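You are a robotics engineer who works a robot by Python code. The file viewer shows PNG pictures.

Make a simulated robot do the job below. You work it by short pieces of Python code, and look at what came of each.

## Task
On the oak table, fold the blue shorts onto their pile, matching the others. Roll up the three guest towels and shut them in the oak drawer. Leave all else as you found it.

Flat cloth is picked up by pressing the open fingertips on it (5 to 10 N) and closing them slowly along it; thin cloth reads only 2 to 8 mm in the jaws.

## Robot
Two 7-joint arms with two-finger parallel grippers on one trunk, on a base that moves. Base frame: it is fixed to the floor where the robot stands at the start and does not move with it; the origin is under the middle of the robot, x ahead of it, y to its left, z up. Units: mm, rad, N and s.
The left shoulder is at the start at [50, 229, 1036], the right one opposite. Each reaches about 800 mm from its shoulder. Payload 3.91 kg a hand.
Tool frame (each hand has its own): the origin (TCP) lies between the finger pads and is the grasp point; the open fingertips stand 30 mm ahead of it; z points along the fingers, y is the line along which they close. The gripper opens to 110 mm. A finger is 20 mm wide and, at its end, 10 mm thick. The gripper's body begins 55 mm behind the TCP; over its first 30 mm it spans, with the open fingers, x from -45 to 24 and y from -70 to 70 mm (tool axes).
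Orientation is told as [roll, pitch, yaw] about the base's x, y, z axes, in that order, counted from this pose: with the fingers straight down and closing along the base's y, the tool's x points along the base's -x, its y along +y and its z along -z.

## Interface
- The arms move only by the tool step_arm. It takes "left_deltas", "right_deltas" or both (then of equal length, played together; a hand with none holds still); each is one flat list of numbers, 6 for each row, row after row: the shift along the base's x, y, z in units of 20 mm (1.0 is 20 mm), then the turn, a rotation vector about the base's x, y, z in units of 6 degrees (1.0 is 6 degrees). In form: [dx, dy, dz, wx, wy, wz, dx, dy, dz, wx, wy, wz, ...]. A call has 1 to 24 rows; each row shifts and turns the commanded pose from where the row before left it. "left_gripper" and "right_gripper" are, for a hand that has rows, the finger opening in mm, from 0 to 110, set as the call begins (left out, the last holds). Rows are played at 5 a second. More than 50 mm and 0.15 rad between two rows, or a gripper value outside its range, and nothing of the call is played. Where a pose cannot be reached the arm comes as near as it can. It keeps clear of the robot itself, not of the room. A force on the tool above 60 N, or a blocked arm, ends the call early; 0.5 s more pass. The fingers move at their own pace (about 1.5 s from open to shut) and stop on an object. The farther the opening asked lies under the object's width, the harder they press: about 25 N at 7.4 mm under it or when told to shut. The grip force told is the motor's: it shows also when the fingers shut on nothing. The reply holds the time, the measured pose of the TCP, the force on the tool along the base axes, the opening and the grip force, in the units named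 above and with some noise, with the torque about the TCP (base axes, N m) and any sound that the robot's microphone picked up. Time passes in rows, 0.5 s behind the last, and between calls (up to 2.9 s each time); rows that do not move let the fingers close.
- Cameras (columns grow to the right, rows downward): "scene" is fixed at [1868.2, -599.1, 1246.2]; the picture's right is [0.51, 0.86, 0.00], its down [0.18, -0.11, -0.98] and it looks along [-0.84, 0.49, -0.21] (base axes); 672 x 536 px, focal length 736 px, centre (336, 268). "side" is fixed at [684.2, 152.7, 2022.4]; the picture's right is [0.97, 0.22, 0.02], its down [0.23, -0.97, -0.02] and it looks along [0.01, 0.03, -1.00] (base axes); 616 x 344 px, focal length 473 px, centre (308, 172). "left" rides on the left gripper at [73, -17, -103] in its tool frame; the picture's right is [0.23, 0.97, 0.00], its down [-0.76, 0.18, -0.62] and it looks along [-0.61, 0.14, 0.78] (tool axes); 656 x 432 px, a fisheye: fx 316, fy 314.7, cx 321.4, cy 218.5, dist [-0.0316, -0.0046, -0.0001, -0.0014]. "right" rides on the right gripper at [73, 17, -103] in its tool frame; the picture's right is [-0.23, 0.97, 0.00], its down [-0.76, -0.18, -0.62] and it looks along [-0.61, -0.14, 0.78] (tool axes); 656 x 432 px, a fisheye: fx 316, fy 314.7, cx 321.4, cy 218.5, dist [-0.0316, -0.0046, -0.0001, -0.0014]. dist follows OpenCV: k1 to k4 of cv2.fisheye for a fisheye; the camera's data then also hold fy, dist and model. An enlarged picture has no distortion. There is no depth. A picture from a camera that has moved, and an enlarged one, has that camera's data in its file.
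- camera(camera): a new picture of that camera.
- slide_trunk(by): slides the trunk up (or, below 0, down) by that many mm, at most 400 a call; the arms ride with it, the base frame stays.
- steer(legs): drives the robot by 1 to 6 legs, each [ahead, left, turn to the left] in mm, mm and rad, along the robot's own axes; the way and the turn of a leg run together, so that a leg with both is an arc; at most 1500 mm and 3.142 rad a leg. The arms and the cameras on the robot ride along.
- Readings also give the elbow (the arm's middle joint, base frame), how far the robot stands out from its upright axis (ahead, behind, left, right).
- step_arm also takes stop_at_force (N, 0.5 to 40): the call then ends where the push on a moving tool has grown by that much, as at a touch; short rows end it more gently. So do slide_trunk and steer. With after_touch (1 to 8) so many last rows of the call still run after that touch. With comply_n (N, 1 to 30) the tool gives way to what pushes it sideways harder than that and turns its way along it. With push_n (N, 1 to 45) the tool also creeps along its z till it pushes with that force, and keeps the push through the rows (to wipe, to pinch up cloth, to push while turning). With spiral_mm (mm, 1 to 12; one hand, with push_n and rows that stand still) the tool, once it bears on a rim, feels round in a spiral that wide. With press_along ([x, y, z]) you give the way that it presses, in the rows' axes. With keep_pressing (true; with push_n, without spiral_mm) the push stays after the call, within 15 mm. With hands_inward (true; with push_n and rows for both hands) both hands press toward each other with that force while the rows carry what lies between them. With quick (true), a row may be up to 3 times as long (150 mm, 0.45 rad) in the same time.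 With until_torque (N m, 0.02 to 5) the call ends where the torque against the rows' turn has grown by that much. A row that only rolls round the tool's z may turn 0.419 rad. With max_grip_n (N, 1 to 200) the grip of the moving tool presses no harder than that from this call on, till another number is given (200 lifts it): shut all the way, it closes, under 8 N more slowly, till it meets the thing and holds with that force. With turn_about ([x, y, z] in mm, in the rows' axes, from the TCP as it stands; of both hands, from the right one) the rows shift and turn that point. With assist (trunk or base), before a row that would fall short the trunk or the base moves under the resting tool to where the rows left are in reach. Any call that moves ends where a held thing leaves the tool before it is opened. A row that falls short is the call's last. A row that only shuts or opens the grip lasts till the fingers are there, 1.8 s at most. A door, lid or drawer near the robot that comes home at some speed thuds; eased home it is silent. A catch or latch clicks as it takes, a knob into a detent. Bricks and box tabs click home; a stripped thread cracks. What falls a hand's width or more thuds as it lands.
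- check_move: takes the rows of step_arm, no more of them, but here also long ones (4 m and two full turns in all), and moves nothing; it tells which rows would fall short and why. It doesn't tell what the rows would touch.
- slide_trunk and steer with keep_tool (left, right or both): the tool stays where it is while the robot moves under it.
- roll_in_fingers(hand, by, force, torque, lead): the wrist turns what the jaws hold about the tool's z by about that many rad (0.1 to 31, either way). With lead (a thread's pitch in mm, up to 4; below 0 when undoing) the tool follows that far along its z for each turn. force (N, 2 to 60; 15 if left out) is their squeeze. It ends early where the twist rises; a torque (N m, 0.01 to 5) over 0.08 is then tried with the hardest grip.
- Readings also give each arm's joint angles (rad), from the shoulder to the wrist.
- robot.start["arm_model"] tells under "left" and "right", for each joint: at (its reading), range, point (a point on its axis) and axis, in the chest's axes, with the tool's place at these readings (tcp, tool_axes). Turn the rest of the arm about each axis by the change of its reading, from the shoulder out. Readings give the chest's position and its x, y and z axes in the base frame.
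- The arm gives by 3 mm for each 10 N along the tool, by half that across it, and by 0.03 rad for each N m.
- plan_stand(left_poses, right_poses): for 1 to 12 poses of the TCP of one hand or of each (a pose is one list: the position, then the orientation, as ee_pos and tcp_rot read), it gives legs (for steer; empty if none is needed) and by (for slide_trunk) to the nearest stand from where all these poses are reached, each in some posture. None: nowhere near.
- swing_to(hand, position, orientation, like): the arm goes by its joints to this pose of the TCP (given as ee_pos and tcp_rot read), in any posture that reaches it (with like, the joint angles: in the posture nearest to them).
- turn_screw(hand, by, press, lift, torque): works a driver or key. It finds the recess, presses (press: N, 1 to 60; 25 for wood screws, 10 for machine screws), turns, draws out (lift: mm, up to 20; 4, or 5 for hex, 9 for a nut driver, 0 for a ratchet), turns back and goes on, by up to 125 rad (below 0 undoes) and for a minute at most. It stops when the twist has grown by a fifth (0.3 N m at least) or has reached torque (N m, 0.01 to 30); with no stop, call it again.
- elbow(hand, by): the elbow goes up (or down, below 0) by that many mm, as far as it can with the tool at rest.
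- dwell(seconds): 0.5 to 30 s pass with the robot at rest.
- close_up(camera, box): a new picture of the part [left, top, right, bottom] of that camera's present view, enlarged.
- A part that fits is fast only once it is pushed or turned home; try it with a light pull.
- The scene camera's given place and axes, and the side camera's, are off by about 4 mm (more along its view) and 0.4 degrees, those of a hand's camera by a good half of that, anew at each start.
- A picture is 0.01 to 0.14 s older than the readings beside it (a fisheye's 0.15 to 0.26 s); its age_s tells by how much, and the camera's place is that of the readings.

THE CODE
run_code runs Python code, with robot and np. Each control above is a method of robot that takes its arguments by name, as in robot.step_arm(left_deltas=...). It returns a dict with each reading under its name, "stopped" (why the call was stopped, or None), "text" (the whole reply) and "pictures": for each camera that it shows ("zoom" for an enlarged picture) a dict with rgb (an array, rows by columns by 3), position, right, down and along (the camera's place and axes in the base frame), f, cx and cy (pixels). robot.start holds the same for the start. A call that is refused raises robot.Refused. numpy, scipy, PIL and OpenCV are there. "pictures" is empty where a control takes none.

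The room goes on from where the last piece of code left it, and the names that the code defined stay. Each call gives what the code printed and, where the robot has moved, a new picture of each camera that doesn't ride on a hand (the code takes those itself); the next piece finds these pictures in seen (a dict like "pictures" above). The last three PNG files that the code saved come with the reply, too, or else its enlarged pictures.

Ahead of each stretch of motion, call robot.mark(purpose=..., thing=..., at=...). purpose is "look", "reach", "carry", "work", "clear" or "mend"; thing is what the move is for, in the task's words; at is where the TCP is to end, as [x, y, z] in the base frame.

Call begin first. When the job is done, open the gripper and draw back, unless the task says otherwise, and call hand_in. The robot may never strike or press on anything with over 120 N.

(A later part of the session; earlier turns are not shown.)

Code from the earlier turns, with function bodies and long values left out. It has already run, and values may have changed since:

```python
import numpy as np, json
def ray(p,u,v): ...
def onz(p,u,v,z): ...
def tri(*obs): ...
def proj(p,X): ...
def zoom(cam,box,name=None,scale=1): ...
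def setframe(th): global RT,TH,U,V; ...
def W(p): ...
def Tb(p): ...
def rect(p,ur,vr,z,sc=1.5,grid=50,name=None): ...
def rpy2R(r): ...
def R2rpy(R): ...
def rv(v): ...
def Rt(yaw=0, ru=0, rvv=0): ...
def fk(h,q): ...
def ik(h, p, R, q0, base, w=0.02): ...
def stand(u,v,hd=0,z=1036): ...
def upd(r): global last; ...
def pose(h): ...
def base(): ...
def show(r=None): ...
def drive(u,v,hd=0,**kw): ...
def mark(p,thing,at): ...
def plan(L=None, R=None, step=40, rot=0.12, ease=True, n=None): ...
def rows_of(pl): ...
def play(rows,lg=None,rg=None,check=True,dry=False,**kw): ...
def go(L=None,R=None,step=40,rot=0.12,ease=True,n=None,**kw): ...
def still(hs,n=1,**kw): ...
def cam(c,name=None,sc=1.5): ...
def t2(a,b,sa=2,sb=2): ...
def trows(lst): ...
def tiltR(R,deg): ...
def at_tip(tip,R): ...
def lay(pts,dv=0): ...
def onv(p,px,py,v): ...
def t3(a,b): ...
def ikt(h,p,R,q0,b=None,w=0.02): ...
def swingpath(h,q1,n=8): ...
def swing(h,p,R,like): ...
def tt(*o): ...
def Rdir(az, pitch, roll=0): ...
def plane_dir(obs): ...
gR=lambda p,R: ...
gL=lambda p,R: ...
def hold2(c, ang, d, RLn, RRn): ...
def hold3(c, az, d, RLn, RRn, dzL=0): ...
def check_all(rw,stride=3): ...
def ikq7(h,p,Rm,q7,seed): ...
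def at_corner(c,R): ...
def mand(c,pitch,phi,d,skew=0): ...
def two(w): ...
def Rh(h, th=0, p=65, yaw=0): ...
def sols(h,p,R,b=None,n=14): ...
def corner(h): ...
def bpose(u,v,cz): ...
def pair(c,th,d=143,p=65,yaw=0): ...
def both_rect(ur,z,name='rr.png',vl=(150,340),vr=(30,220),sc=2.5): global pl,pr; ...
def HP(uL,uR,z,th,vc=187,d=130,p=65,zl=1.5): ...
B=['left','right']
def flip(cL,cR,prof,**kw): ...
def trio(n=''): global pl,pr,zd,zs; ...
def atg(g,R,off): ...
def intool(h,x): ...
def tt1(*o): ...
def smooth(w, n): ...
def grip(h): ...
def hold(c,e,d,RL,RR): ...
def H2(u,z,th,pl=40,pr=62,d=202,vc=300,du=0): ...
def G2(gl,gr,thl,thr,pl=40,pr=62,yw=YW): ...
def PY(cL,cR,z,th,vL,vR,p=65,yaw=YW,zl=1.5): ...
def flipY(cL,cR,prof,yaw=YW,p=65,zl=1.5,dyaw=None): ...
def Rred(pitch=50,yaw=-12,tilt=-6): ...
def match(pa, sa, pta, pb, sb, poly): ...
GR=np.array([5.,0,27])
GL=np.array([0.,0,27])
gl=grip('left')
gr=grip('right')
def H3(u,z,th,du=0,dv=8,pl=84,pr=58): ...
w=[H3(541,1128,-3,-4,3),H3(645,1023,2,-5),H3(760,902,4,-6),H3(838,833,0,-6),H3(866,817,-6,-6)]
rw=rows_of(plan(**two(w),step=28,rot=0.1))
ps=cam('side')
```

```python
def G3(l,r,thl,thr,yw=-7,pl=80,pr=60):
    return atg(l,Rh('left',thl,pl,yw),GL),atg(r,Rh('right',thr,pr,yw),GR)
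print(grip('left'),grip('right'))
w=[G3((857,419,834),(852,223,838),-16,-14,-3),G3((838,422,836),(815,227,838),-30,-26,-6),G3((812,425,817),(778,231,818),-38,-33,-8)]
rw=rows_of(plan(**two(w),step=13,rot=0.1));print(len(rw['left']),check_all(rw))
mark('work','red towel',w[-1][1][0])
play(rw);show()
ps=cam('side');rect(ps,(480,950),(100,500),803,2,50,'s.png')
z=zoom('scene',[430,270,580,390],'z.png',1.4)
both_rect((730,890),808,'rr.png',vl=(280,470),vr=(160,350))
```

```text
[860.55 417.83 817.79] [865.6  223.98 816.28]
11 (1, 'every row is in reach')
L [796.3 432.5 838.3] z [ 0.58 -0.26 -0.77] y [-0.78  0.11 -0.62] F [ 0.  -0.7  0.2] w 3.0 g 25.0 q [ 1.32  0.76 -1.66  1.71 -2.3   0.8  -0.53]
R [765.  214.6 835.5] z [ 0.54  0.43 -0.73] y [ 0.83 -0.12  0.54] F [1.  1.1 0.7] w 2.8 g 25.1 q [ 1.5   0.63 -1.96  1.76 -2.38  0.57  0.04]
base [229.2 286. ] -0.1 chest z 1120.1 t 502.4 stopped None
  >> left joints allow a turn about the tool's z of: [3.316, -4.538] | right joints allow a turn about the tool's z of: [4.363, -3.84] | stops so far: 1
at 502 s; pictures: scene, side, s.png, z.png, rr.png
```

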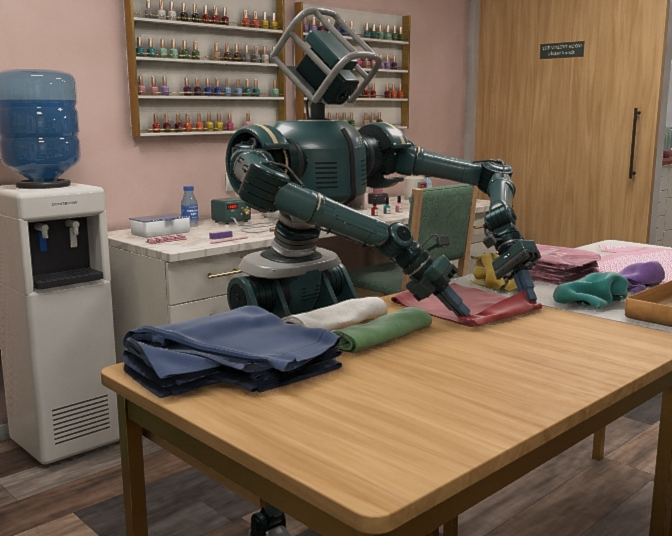

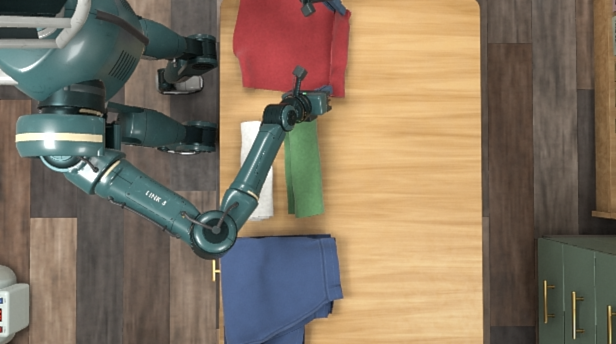

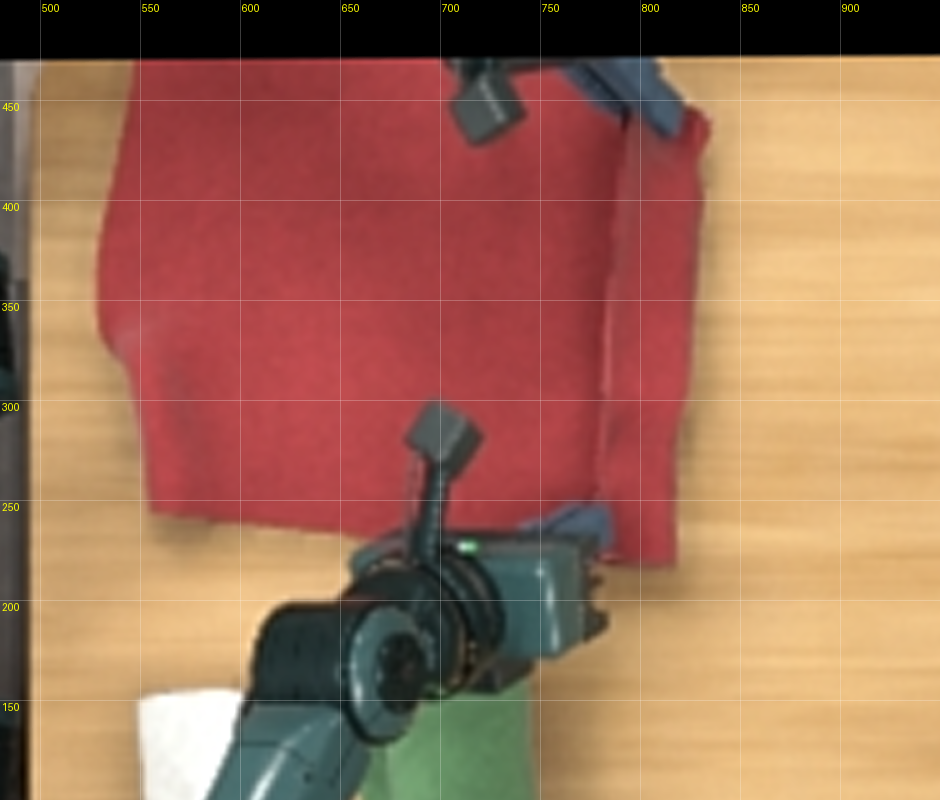

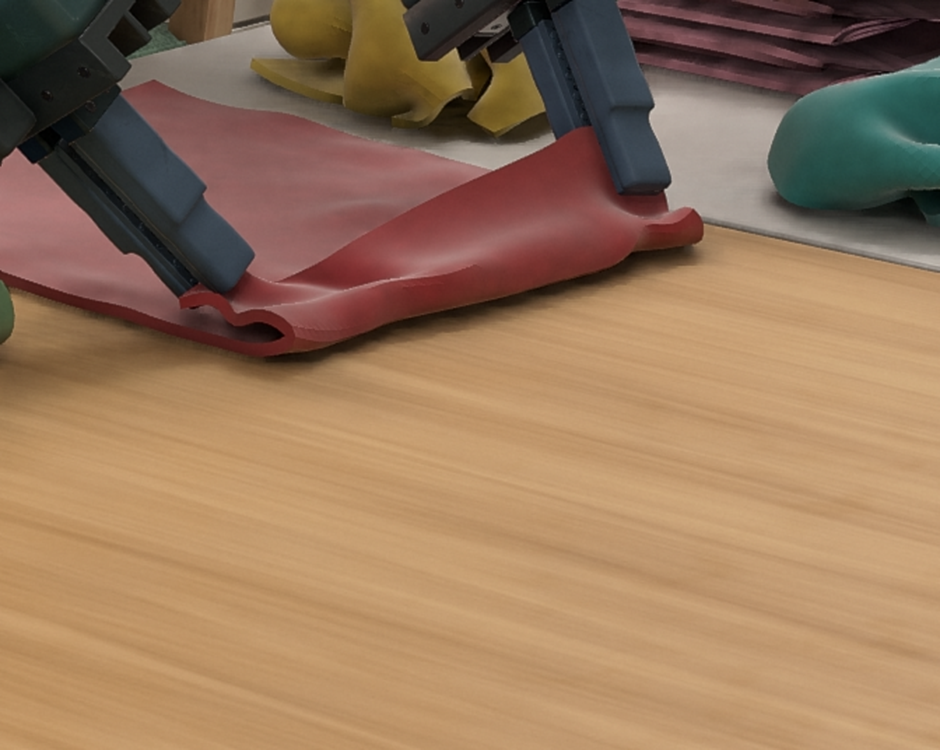

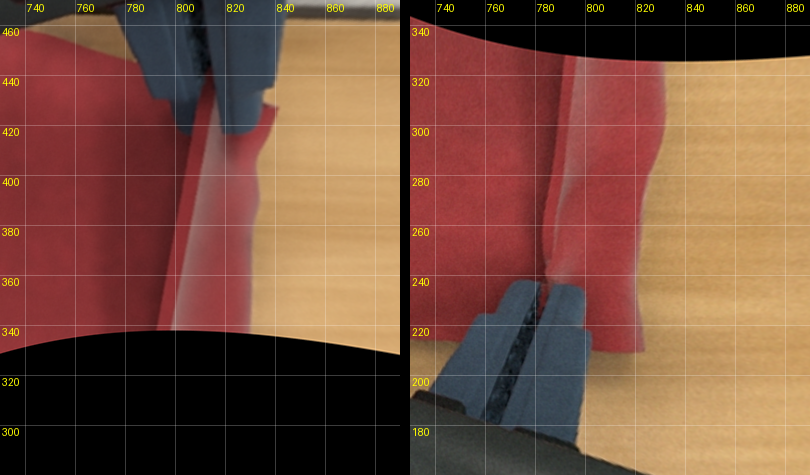

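```python
w=[G3((804,426,816),(767,232.5,818),-38,-33,-8)]
go(**two(w),step=8)
pL,RL_=pose('left');pR,RR_=pose('right')
pre=PY(824,815,834,9,388,258,yaw=-6)
wl=[(pL+[-6,1,7],RL_),(pL+[-15,2,13],RL_),(pL+[-17,1,27],Rh('left',-28,76,-7)),pre[0]]
wr=[(pR+[-4,0,8],RR_),(pR+[-11,0,16],RR_),(pR+[-10,4,28],Rh('right',-24,62,-7)),pre[1]]
mark('reach','red towel',pre[1][0])
play(rows_of(plan(L=wl,R=wr,step=14,rot=0.11,ease=False)),lg=40,rg=40);show()
both_rect((730,890),812,'rr.png',vl=(280,470),vr=(160,350))
ps=cam('side');rect(ps,(480,950),(100,500),805,2,50,'s.png')
z=zoom('scene',[430,270,580,390],'z.png',1.4)
```

```text
L [829.1 390.7 866.7] z [-0.19 -0.4  -0.9 ] y [-0.98  0.1   0.16] F [0.3 0.5 0.6] w 40.0 g 0.0 q [ 1.42  0.22 -1.52  0.61 -1.21  1.48 -1.28]
R [819.7 253.5 865.2] z [-0.1   0.43 -0.89] y [ 0.98 -0.1  -0.16] F [-1.4 -0.4  0.8] w 39.8 g 0.1 q [ 1.5   0.18 -1.76  0.78 -1.02  1.24 -0.95]
base [229.2 286. ] -0.1 chest z 1117.8 t 506.4 stopped None
  >> left joints allow a turn about the tool's z of: [1.745, -4.363] | right joints allow a turn about the tool's z of: [4.189, -2.094] | stops so far: 1
at 506 s; pictures: scene, side, rr.png, s.png, z.png
```

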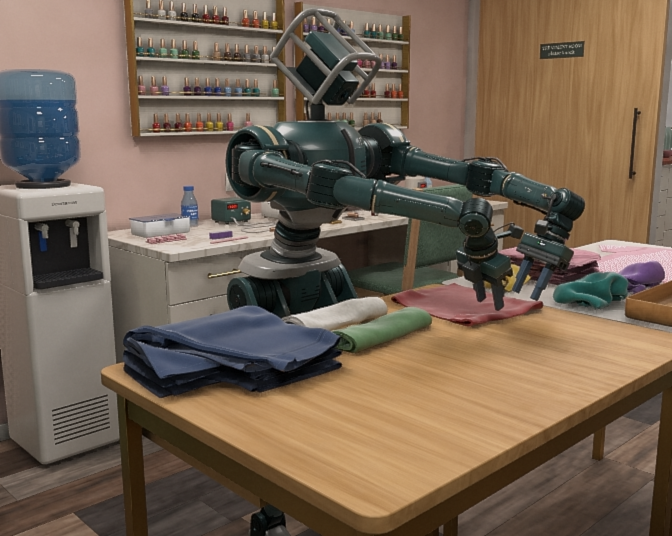

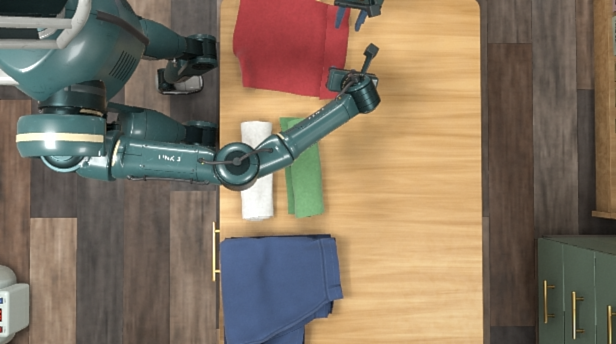

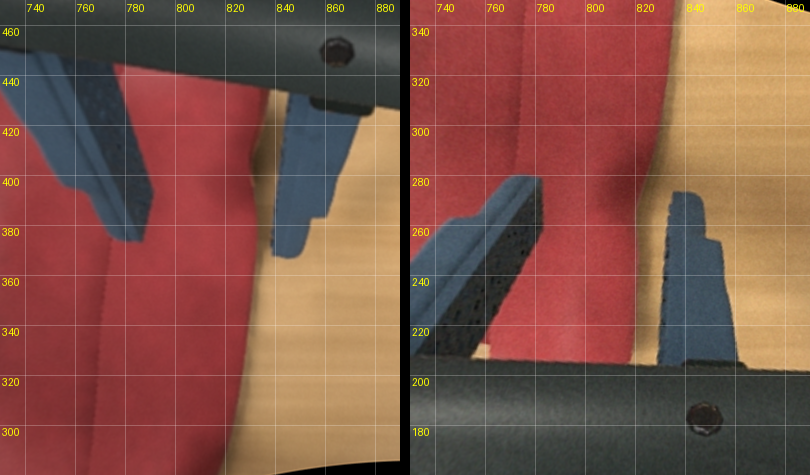

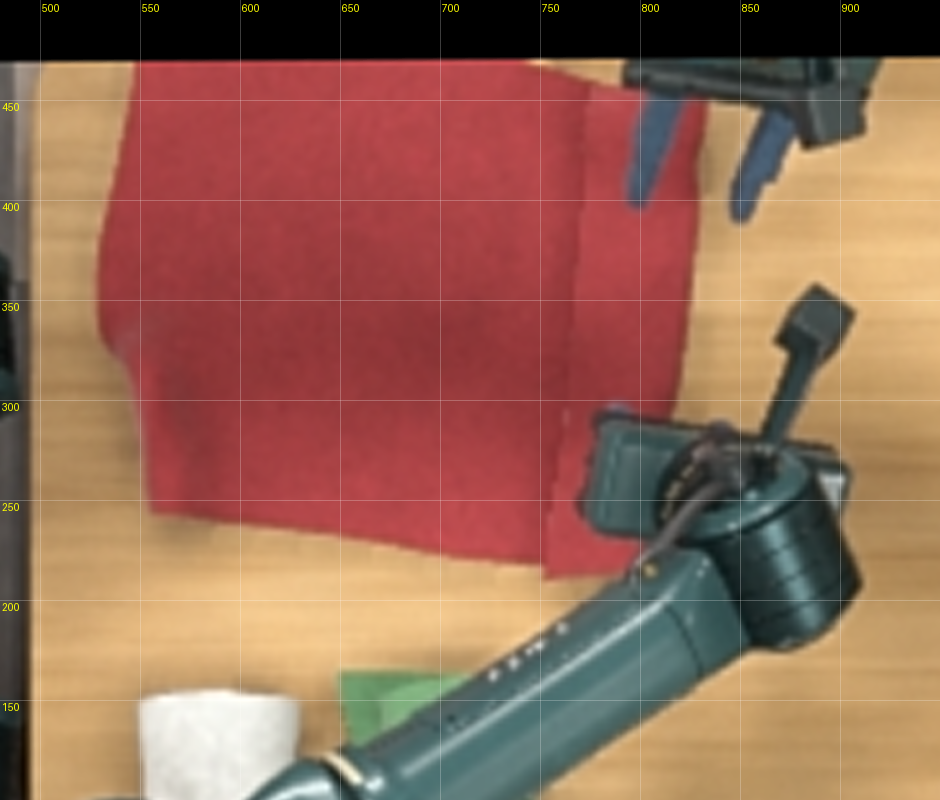

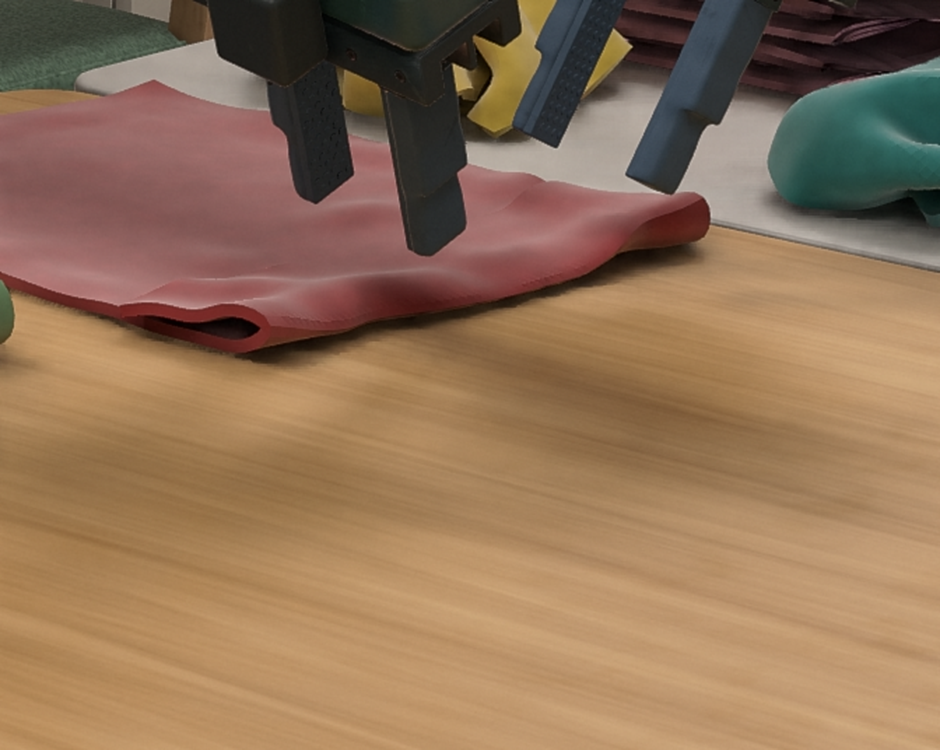

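```python
w=[(PY(824,814,805,9,389,259,yaw=-6)[0],PY(824,814,805.5,11,389,259,yaw=-6)[1])]
mark('reach','red towel',w[0][1][0])
go(**two(w),step=10,stop_at_force=5);show()
still(B,2,push_n=3.5,press_along=[0,0,-1])
print(corner('left').round(1),corner('right').round(1))
still(B,4,lg=0,rg=0,push_n=3.5,press_along=[0,0,-1]);show()
print(corner('left').round(1),corner('right').round(1))
both_rect((730,890),808,'rr.png',vl=(280,470),vr=(160,350))
z=zoom('scene',[430,270,580,390],'z.png',1.4)
```

```text
L [830.  391.8 837.3] z [-0.18 -0.41 -0.89] y [-0.98  0.11  0.15] F [-0.1 -0.6  0.2] w 40.0 g 0.0 q [ 1.37  0.19 -1.53  0.54 -1.21  1.46 -1.35]
R [819.2 254.9 837.2] z [-0.13  0.43 -0.89] y [ 0.98 -0.1  -0.19] F [ 0.3 -0.2 -0.1] w 39.8 g 0.0 q [ 1.44  0.13 -1.75  0.68 -1.02  1.25 -1.01]
base [229.2 286. ] -0.1 chest z 1117.8 t 508.1 stopped None
  >> left joints allow a turn about the tool's z of: [1.571, -4.363] | right joints allow a turn about the tool's z of: [4.189, -1.92] | stops so far: 1
[824.6 389.1 803.9] [813.9 258.5 802.8]
L [828.7 391.2 837.4] z [-0.18 -0.41 -0.89] y [-0.98  0.11  0.15] F [-1.  -0.3  4.1] w 4.6 g 25.0 q [ 1.37  0.19 -1.52  0.54 -1.21  1.46 -1.36]
R [818.6 254.2 836.8] z [-0.13  0.44 -0.89] y [ 0.98 -0.1  -0.19] F [-0.9 -0.8  3.7] w 4.6 g 24.6 q [ 1.44  0.13 -1.75  0.68 -1.02  1.25 -1.01]
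base [229.2 286. ] -0.1 chest z 1118.0 t 510.7 stopped None
  >> left joints allow a turn about the tool's z of: [1.571, -4.363] | right joints allow a turn about the tool's z of: [4.189, -1.92] | stops so far: 1
[823.6 388.  806.4] [813.1 258.3 805.9]
at 511 s; pictures: scene, side, rr.png, z.png
```

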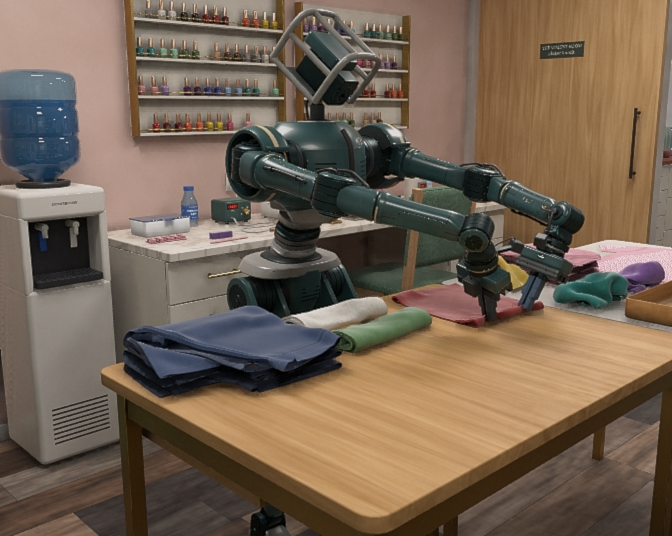

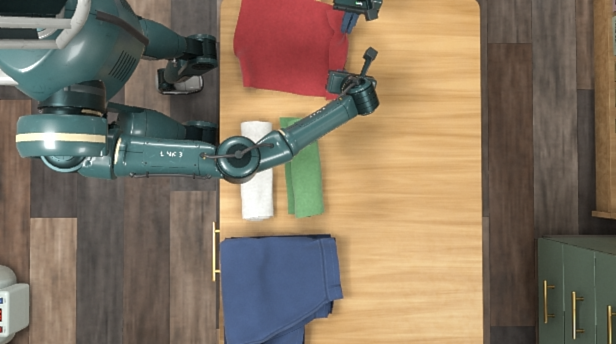

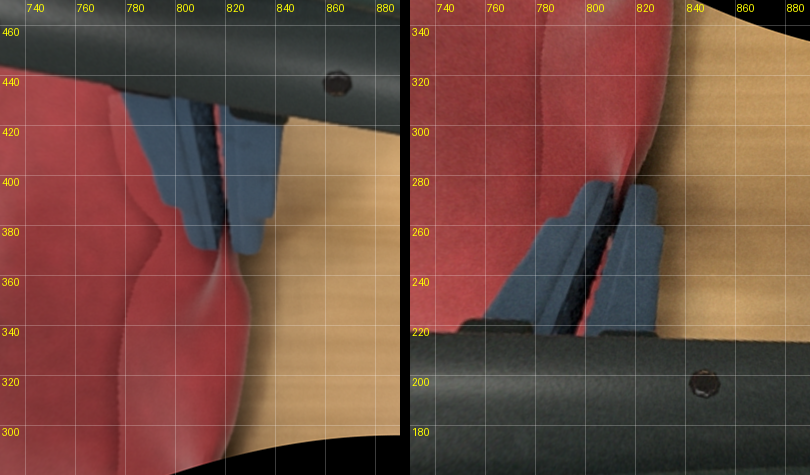

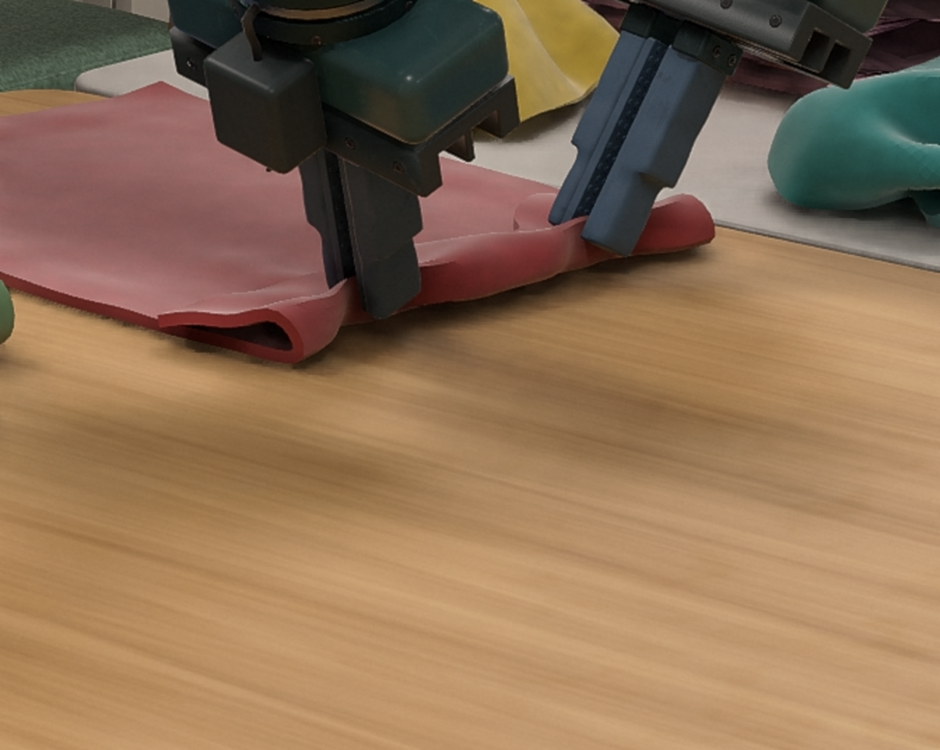

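```python
cL0=corner('left');cR0=corner('right')
w=flipY(cL0,cR0,[(7,819,0),(19,827,-26),(32,828,-32),(47,827,-36),(60,824,-39)],yaw=-7)
mark('work','red towel',w[-1][1][0])
go(**two(w),step=10,rot=0.1);show()
both_rect((700,860),808,'rr.png',vl=(280,470),vr=(160,350))
z=zoom('scene',[410,270,560,390],'z.png',1.4)
```

```text
L [745.4 401.8 847.7] z [ 0.52 -0.49 -0.7 ] y [-0.77  0.09 -0.63] F [ 0.2 -0.1 -0.1] w 4.1 g 25.2 q [ 1.26  0.86 -1.63  1.87 -2.22  0.61 -0.58]
R [733.8 264.9 846.5] z [ 0.62  0.35 -0.71] y [ 0.77 -0.1   0.63] F [ 2.4  0.7 -0.5] w 3.9 g 25.0 q [ 1.58  0.46 -2.05  1.88 -2.62  0.81  0.39]
base [229.2 286. ] -0.1 chest z 1120.2 t 513.8 stopped None
  >> left joints allow a turn about the tool's z of: [3.491, -4.712] | right joints allow a turn about the tool's z of: [3.84, -4.014] | stops so far: 1
at 514 s; pictures: scene, side, rr.png, z.png
```

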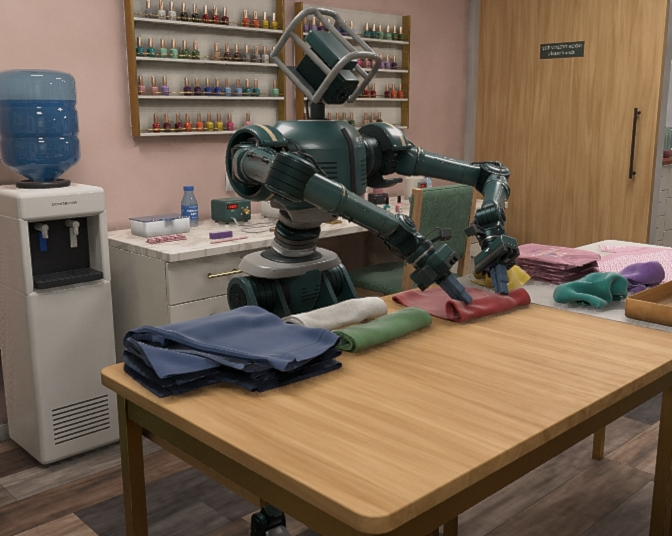

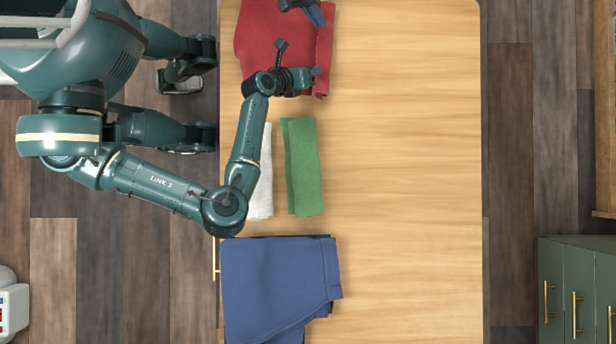

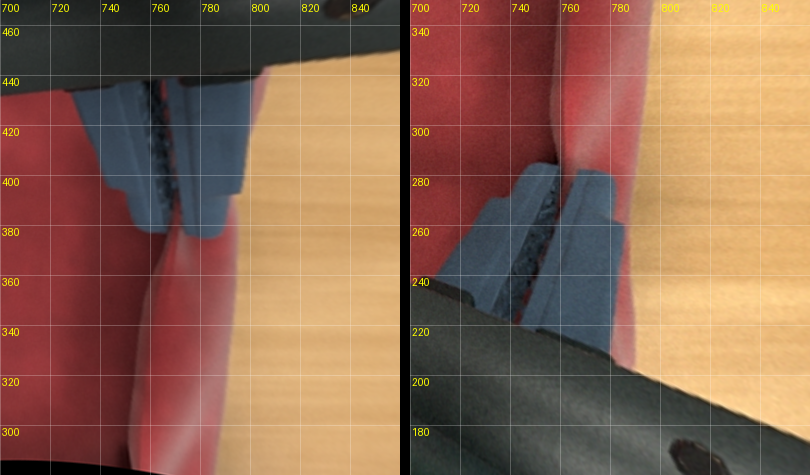

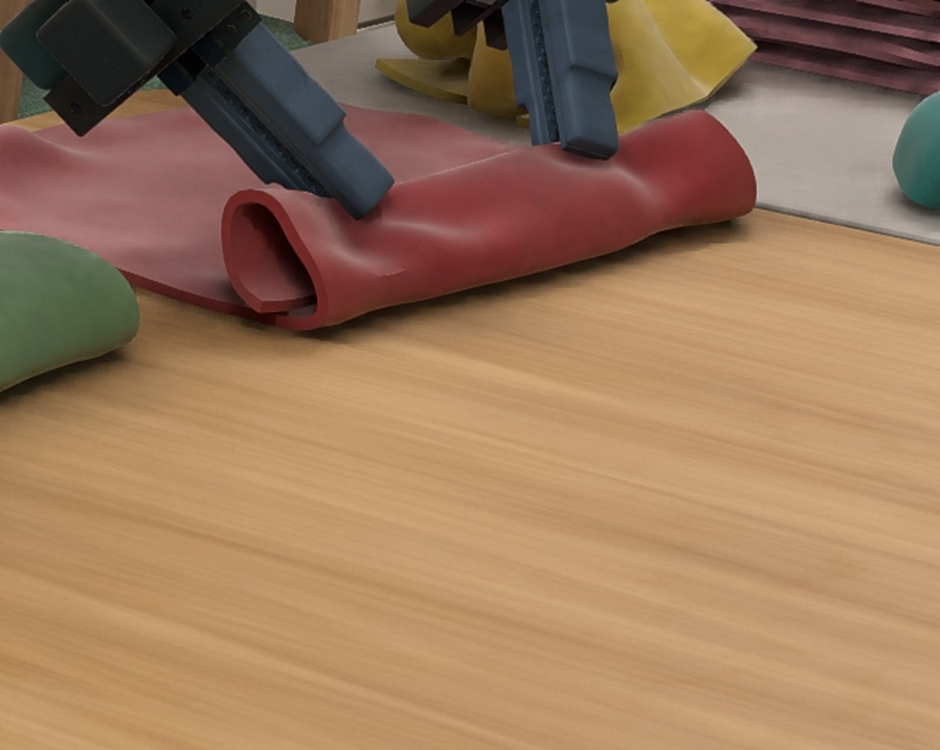

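```python
w=flipY(cL0,cR0,[(69,818,-40),(75,812,-40)],yaw=-7)
mark('work','red towel',w[-1][1][0])
go(**two(w),step=8,rot=0.1);show()
both_rect((700,860),808,'rr.png',vl=(280,470),vr=(160,350))
z=zoom('scene',[410,270,560,390],'z.png',1.4)
```

```text
L [729.5 403.2 838.3] z [ 0.53 -0.49 -0.7 ] y [-0.76  0.09 -0.64] F [ 0.5 -0.2  0.2] w 4.1 g 24.6 q [ 1.2   0.89 -1.61  1.92 -2.33  0.62 -0.52]
R [718.2 266.5 834.8] z [ 0.63  0.35 -0.69] y [ 0.76 -0.09  0.65] F [ 2.7  0.7 -0.2] w 3.9 g 25.2 q [ 1.53  0.47 -2.04  1.92 -2.72  0.86  0.43]
base [229.2 286. ] -0.1 chest z 1120.2 t 514.9 stopped None
  >> left joints allow a turn about the tool's z of: [3.316, -4.712] | right joints allow a turn about the tool's z of: [3.665, -4.014] | stops so far: 1
at 515 s; pictures: scene, side, rr.png, z.png
```

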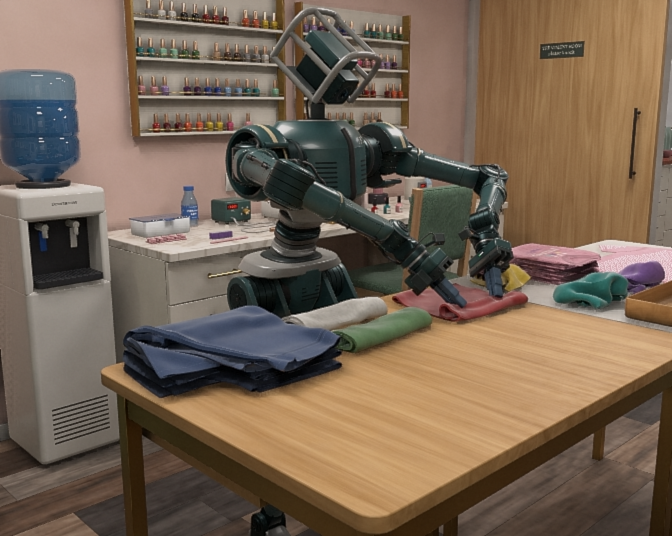

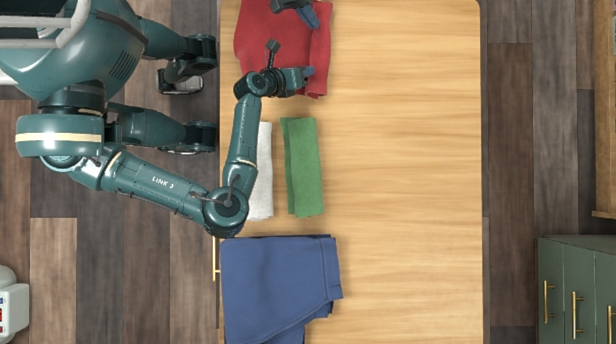

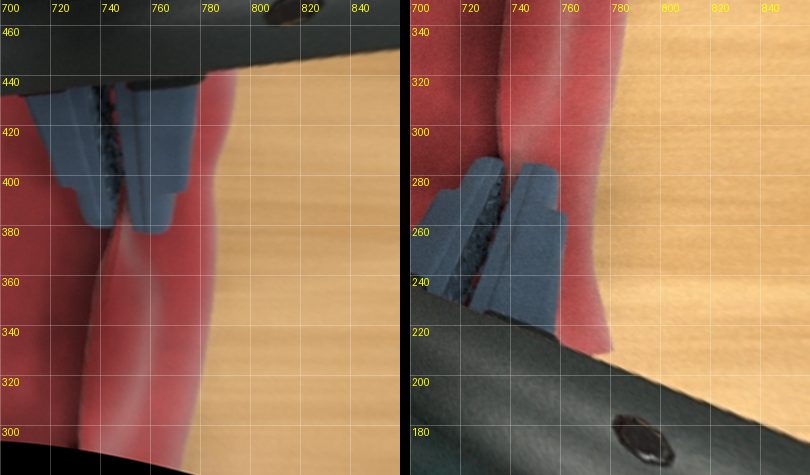

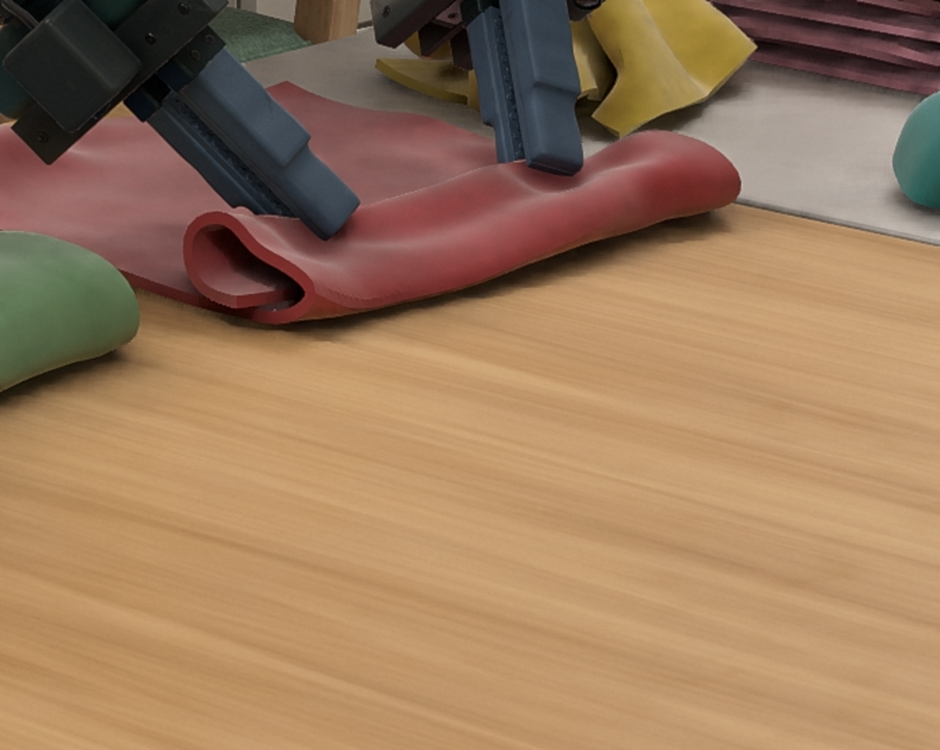

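```python
cL1=corner('left');cR1=corner('right');print(cL1,cR1)
w=flipY(cL1,cR1,[(5,820,-39),(12,827,-34),(15,835,-24),(6,846,-10),(-16,846,8),(-28,838,17)],yaw=-7)
mark('reach','red towel',w[-1][1][0])
go(**two(w),step=14,rot=0.12,ease=False,lg=44,rg=44);show()
print(corner('left'),corner('right'))
both_rect((690,850),811,'rr.png',vl=(280,470),vr=(160,350))
z=zoom('scene',[400,270,550,390],'z.png',1.4)
ps=cam('side');rect(ps,(480,950),(100,500),810,2,50,'s.png')
```

```text
[749.05 397.2  814.2 ] [738.82 267.66 810.87]
L [786.4 396.2 869.1] z [-0.32 -0.39 -0.86] y [-0.95  0.13  0.3 ] F [-0.2 -0.1  0. ] w 44.2 g 0.0 q [ 1.42  0.32 -1.56  0.8  -1.14  1.56 -1.18]
R [775.1 259.5 869.1] z [-0.22  0.46 -0.86] y [ 0.95 -0.11 -0.3 ] F [-0.4  0.1  0.2] w 43.9 g 0.1 q [ 1.51  0.26 -1.79  0.97 -0.95  1.24 -0.83]
base [229.2 285.9] -0.1 chest z 1119.6 t 517.4 stopped None
  >> left joints allow a turn about the tool's z of: [1.745, -4.363] | right joints allow a turn about the tool's z of: [4.189, -2.269] | stops so far: 1
[776.65 393.77 839.1 ] [766.31 264.38 839.12]
at 517 s; pictures: scene, side, rr.png, z.png, s.png
```

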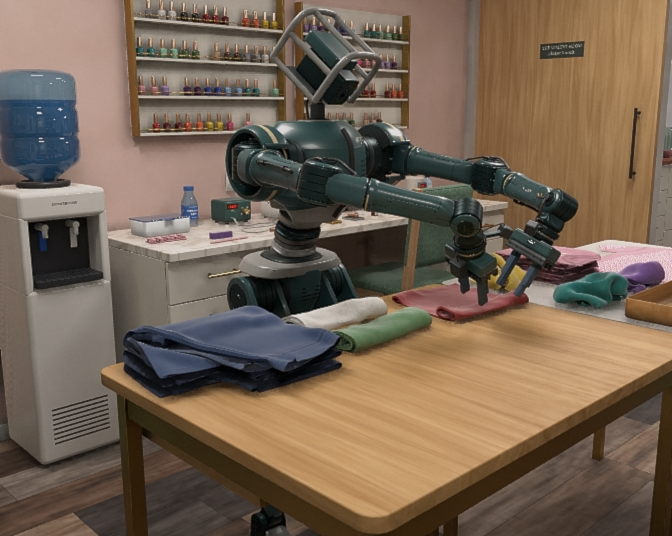

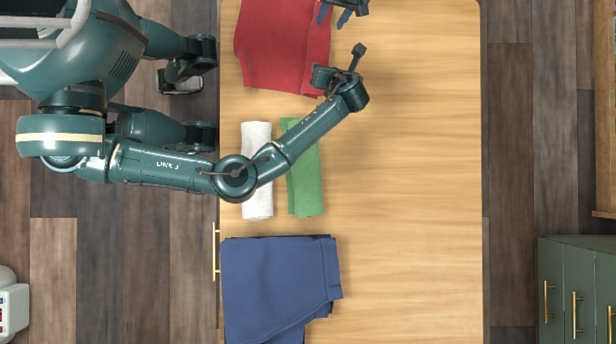

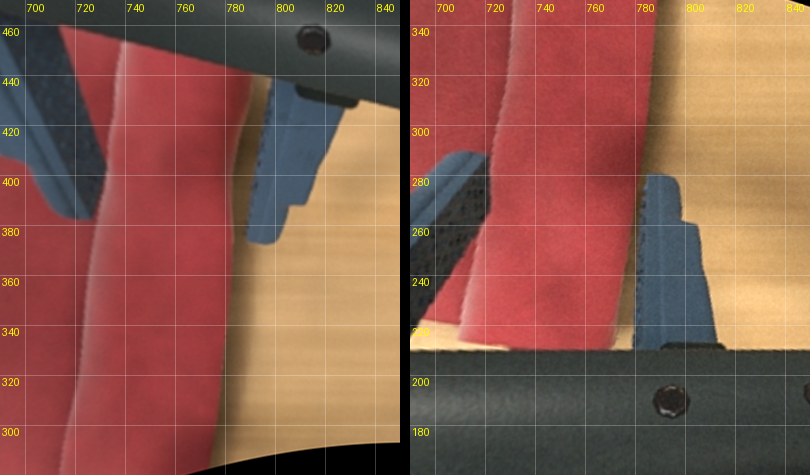

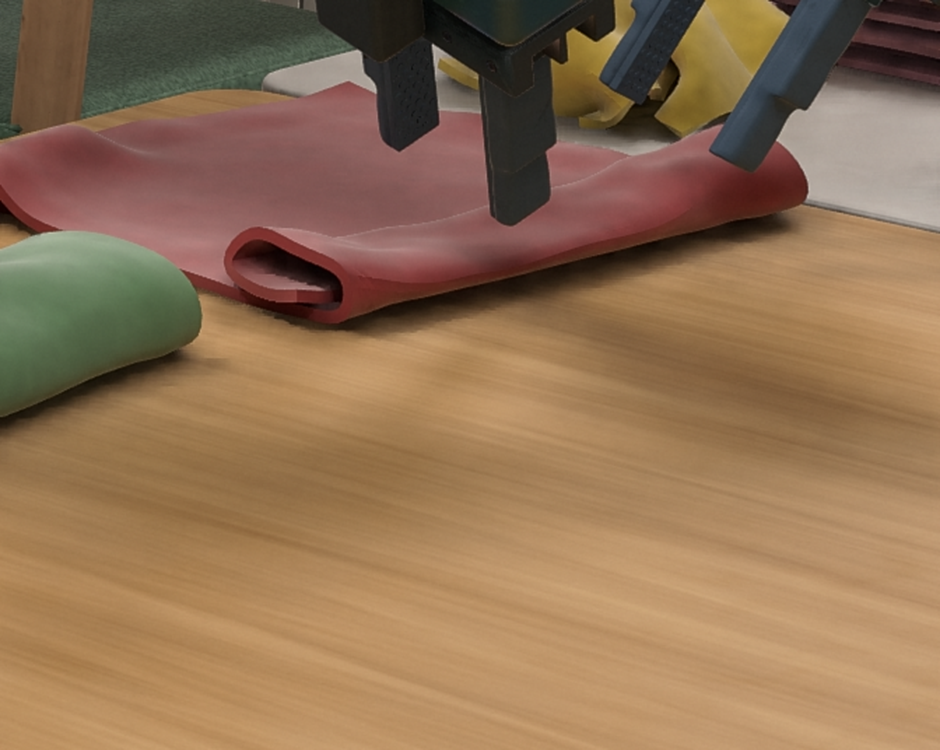

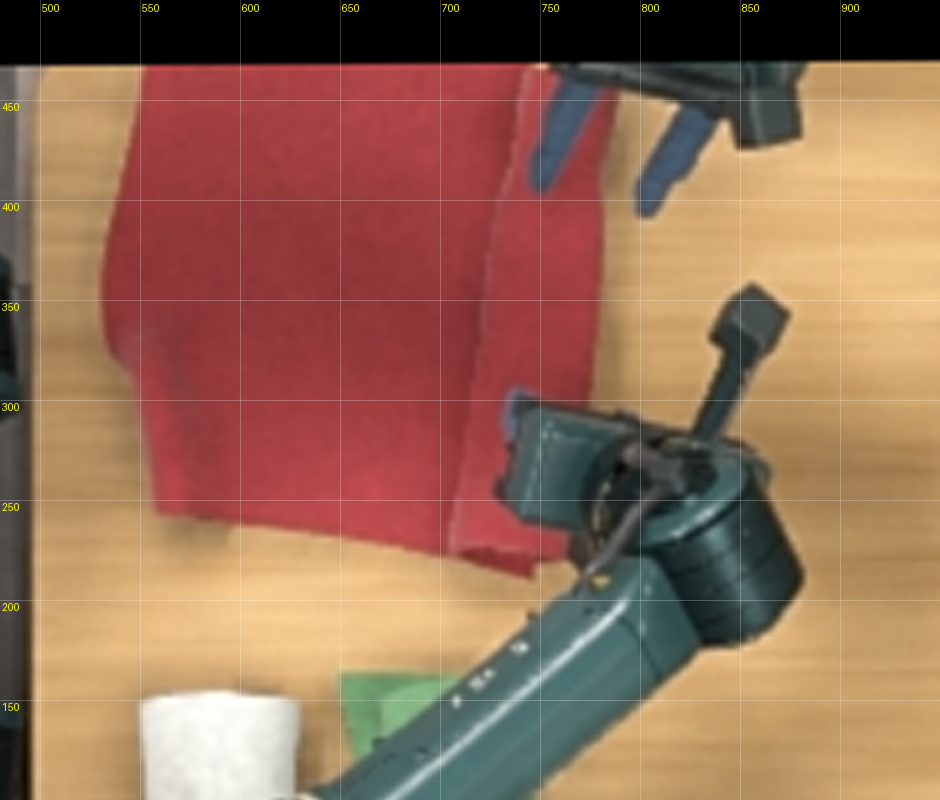

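```python
w=[PY(772,768,810,17,394,264,yaw=-6)]
mark('reach','red towel',w[0][1][0])
go(**two(w),step=9,stop_at_force=5);show()
still(B,2,push_n=3.5,press_along=[0,0,-1])
print(corner('left').round(1),corner('right').round(1))
still(B,4,lg=0,rg=0,push_n=3.5,press_along=[0,0,-1]);show()
print(corner('left').round(1),corner('right').round(1))
both_rect((680,840),811,'rr.png',vl=(280,470),vr=(160,350))
z=zoom('scene',[400,270,550,390],'z.png',1.4)
```

```text
L [781.8 397.2 841.3] z [-0.3  -0.4  -0.87] y [-0.95  0.09  0.29] F [-0.2 -0.3  0.1] w 44.2 g 0.0 q [ 1.37  0.34 -1.57  0.83 -1.15  1.49 -1.16]
R [776.6 259.6 839.9] z [-0.22  0.44 -0.87] y [ 0.95 -0.1  -0.29] F [ 0.  -0.3  0.3] w 43.9 g 0.1 q [ 1.46  0.23 -1.8   0.91 -0.96  1.23 -0.88]
base [229.2 286. ] -0.1 chest z 1119.6 t 519.0 stopped None
  >> left joints allow a turn about the tool's z of: [1.745, -4.363] | right joints allow a turn about the tool's z of: [4.189, -2.094] | stops so far: 1
[772.1 394.7 808.9] [768.  263.7 807.2]
L [781.5 397.4 837.6] z [-0.31 -0.4  -0.86] y [-0.95  0.1   0.29] F [0.7 0.3 3.6] w 8.3 g 25.2 q [ 1.36  0.33 -1.57  0.82 -1.15  1.49 -1.17]
R [776.5 259.4 836.7] z [-0.22  0.45 -0.87] y [ 0.95 -0.1  -0.29] F [ 0.1 -0.5  3.6] w 4.4 g 25.0 q [ 1.45  0.22 -1.8   0.9  -0.96  1.23 -0.88]
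base [229.2 286. ] -0.1 chest z 1119.6 t 521.6 stopped None
  >> left joints allow a turn about the tool's z of: [1.745, -4.363] | right joints allow a turn about the tool's z of: [4.189, -2.094] | stops so far: 1
[772.  394.6 807.6] [767.7 263.8 806.6]
at 522 s; pictures: scene, side, rr.png, z.png
```

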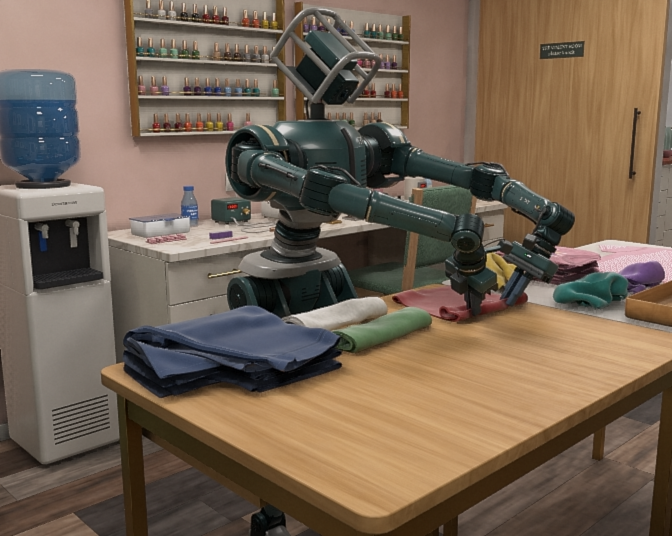

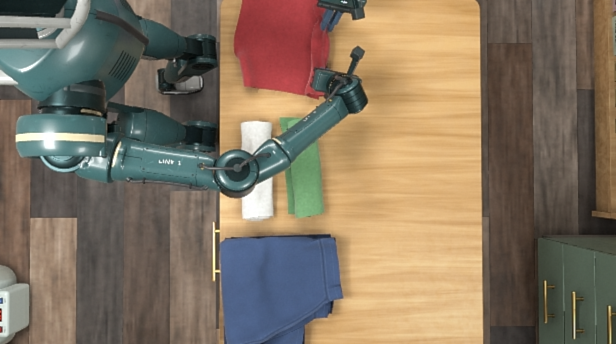

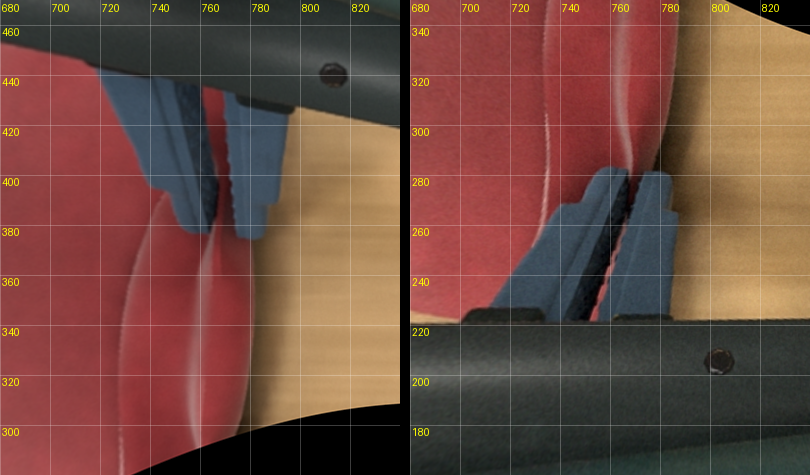

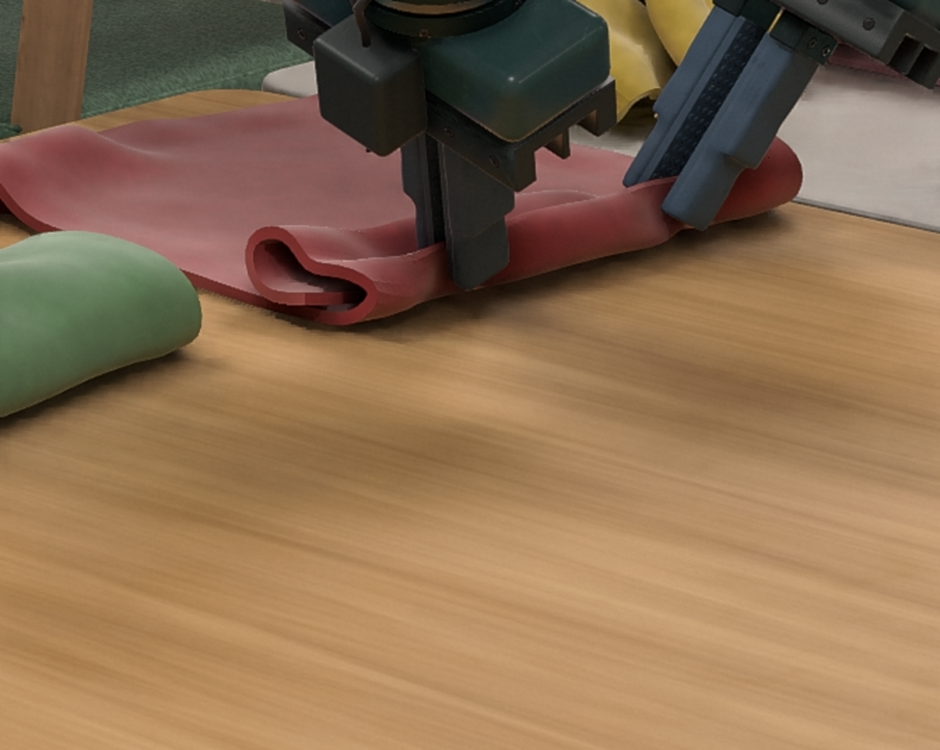

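```python
cL0=corner('left');cR0=corner('right')
w=flipY(cL0,cR0,[(8,819,8),(24,826,-8),(48,828,-22),(70,826,-30),(86,819,-33)],yaw=-6)
mark('work','red towel',w[-1][1][0])
go(**two(w),step=11,rot=0.1);show()
both_rect((620,780),811,'rr.png',vl=(280,470),vr=(160,350))
z=zoom('scene',[390,265,540,385],'z.png',1.4)
ps=cam('side');rect(ps,(480,950),(100,500),810,2,50,'s.png')
```

```text
L [670.5 408.4 845.7] z [ 0.45 -0.47 -0.76] y [-0.83  0.09 -0.55] F [0.3 0.  0.7] w 6.9 g 25.6 q [ 1.26  0.98 -1.68  2.12 -2.29  0.72 -0.41]
R [665.5 271.  843.9] z [ 0.54  0.37 -0.76] y [ 0.83 -0.09  0.54] F [2.5 0.6 0.4] w 4.1 g 24.9 q [ 1.62  0.47 -2.09  2.07 -2.58  0.89  0.5 ]
base [229.2 286. ] -0.1 chest z 1120.1 t 524.6 stopped None
  >> left joints allow a turn about the tool's z of: [3.491, -4.538] | right joints allow a turn about the tool's z of: [3.665, -4.189] | stops so far: 1
at 525 s; pictures: scene, side, rr.png, z.png, s.png
```

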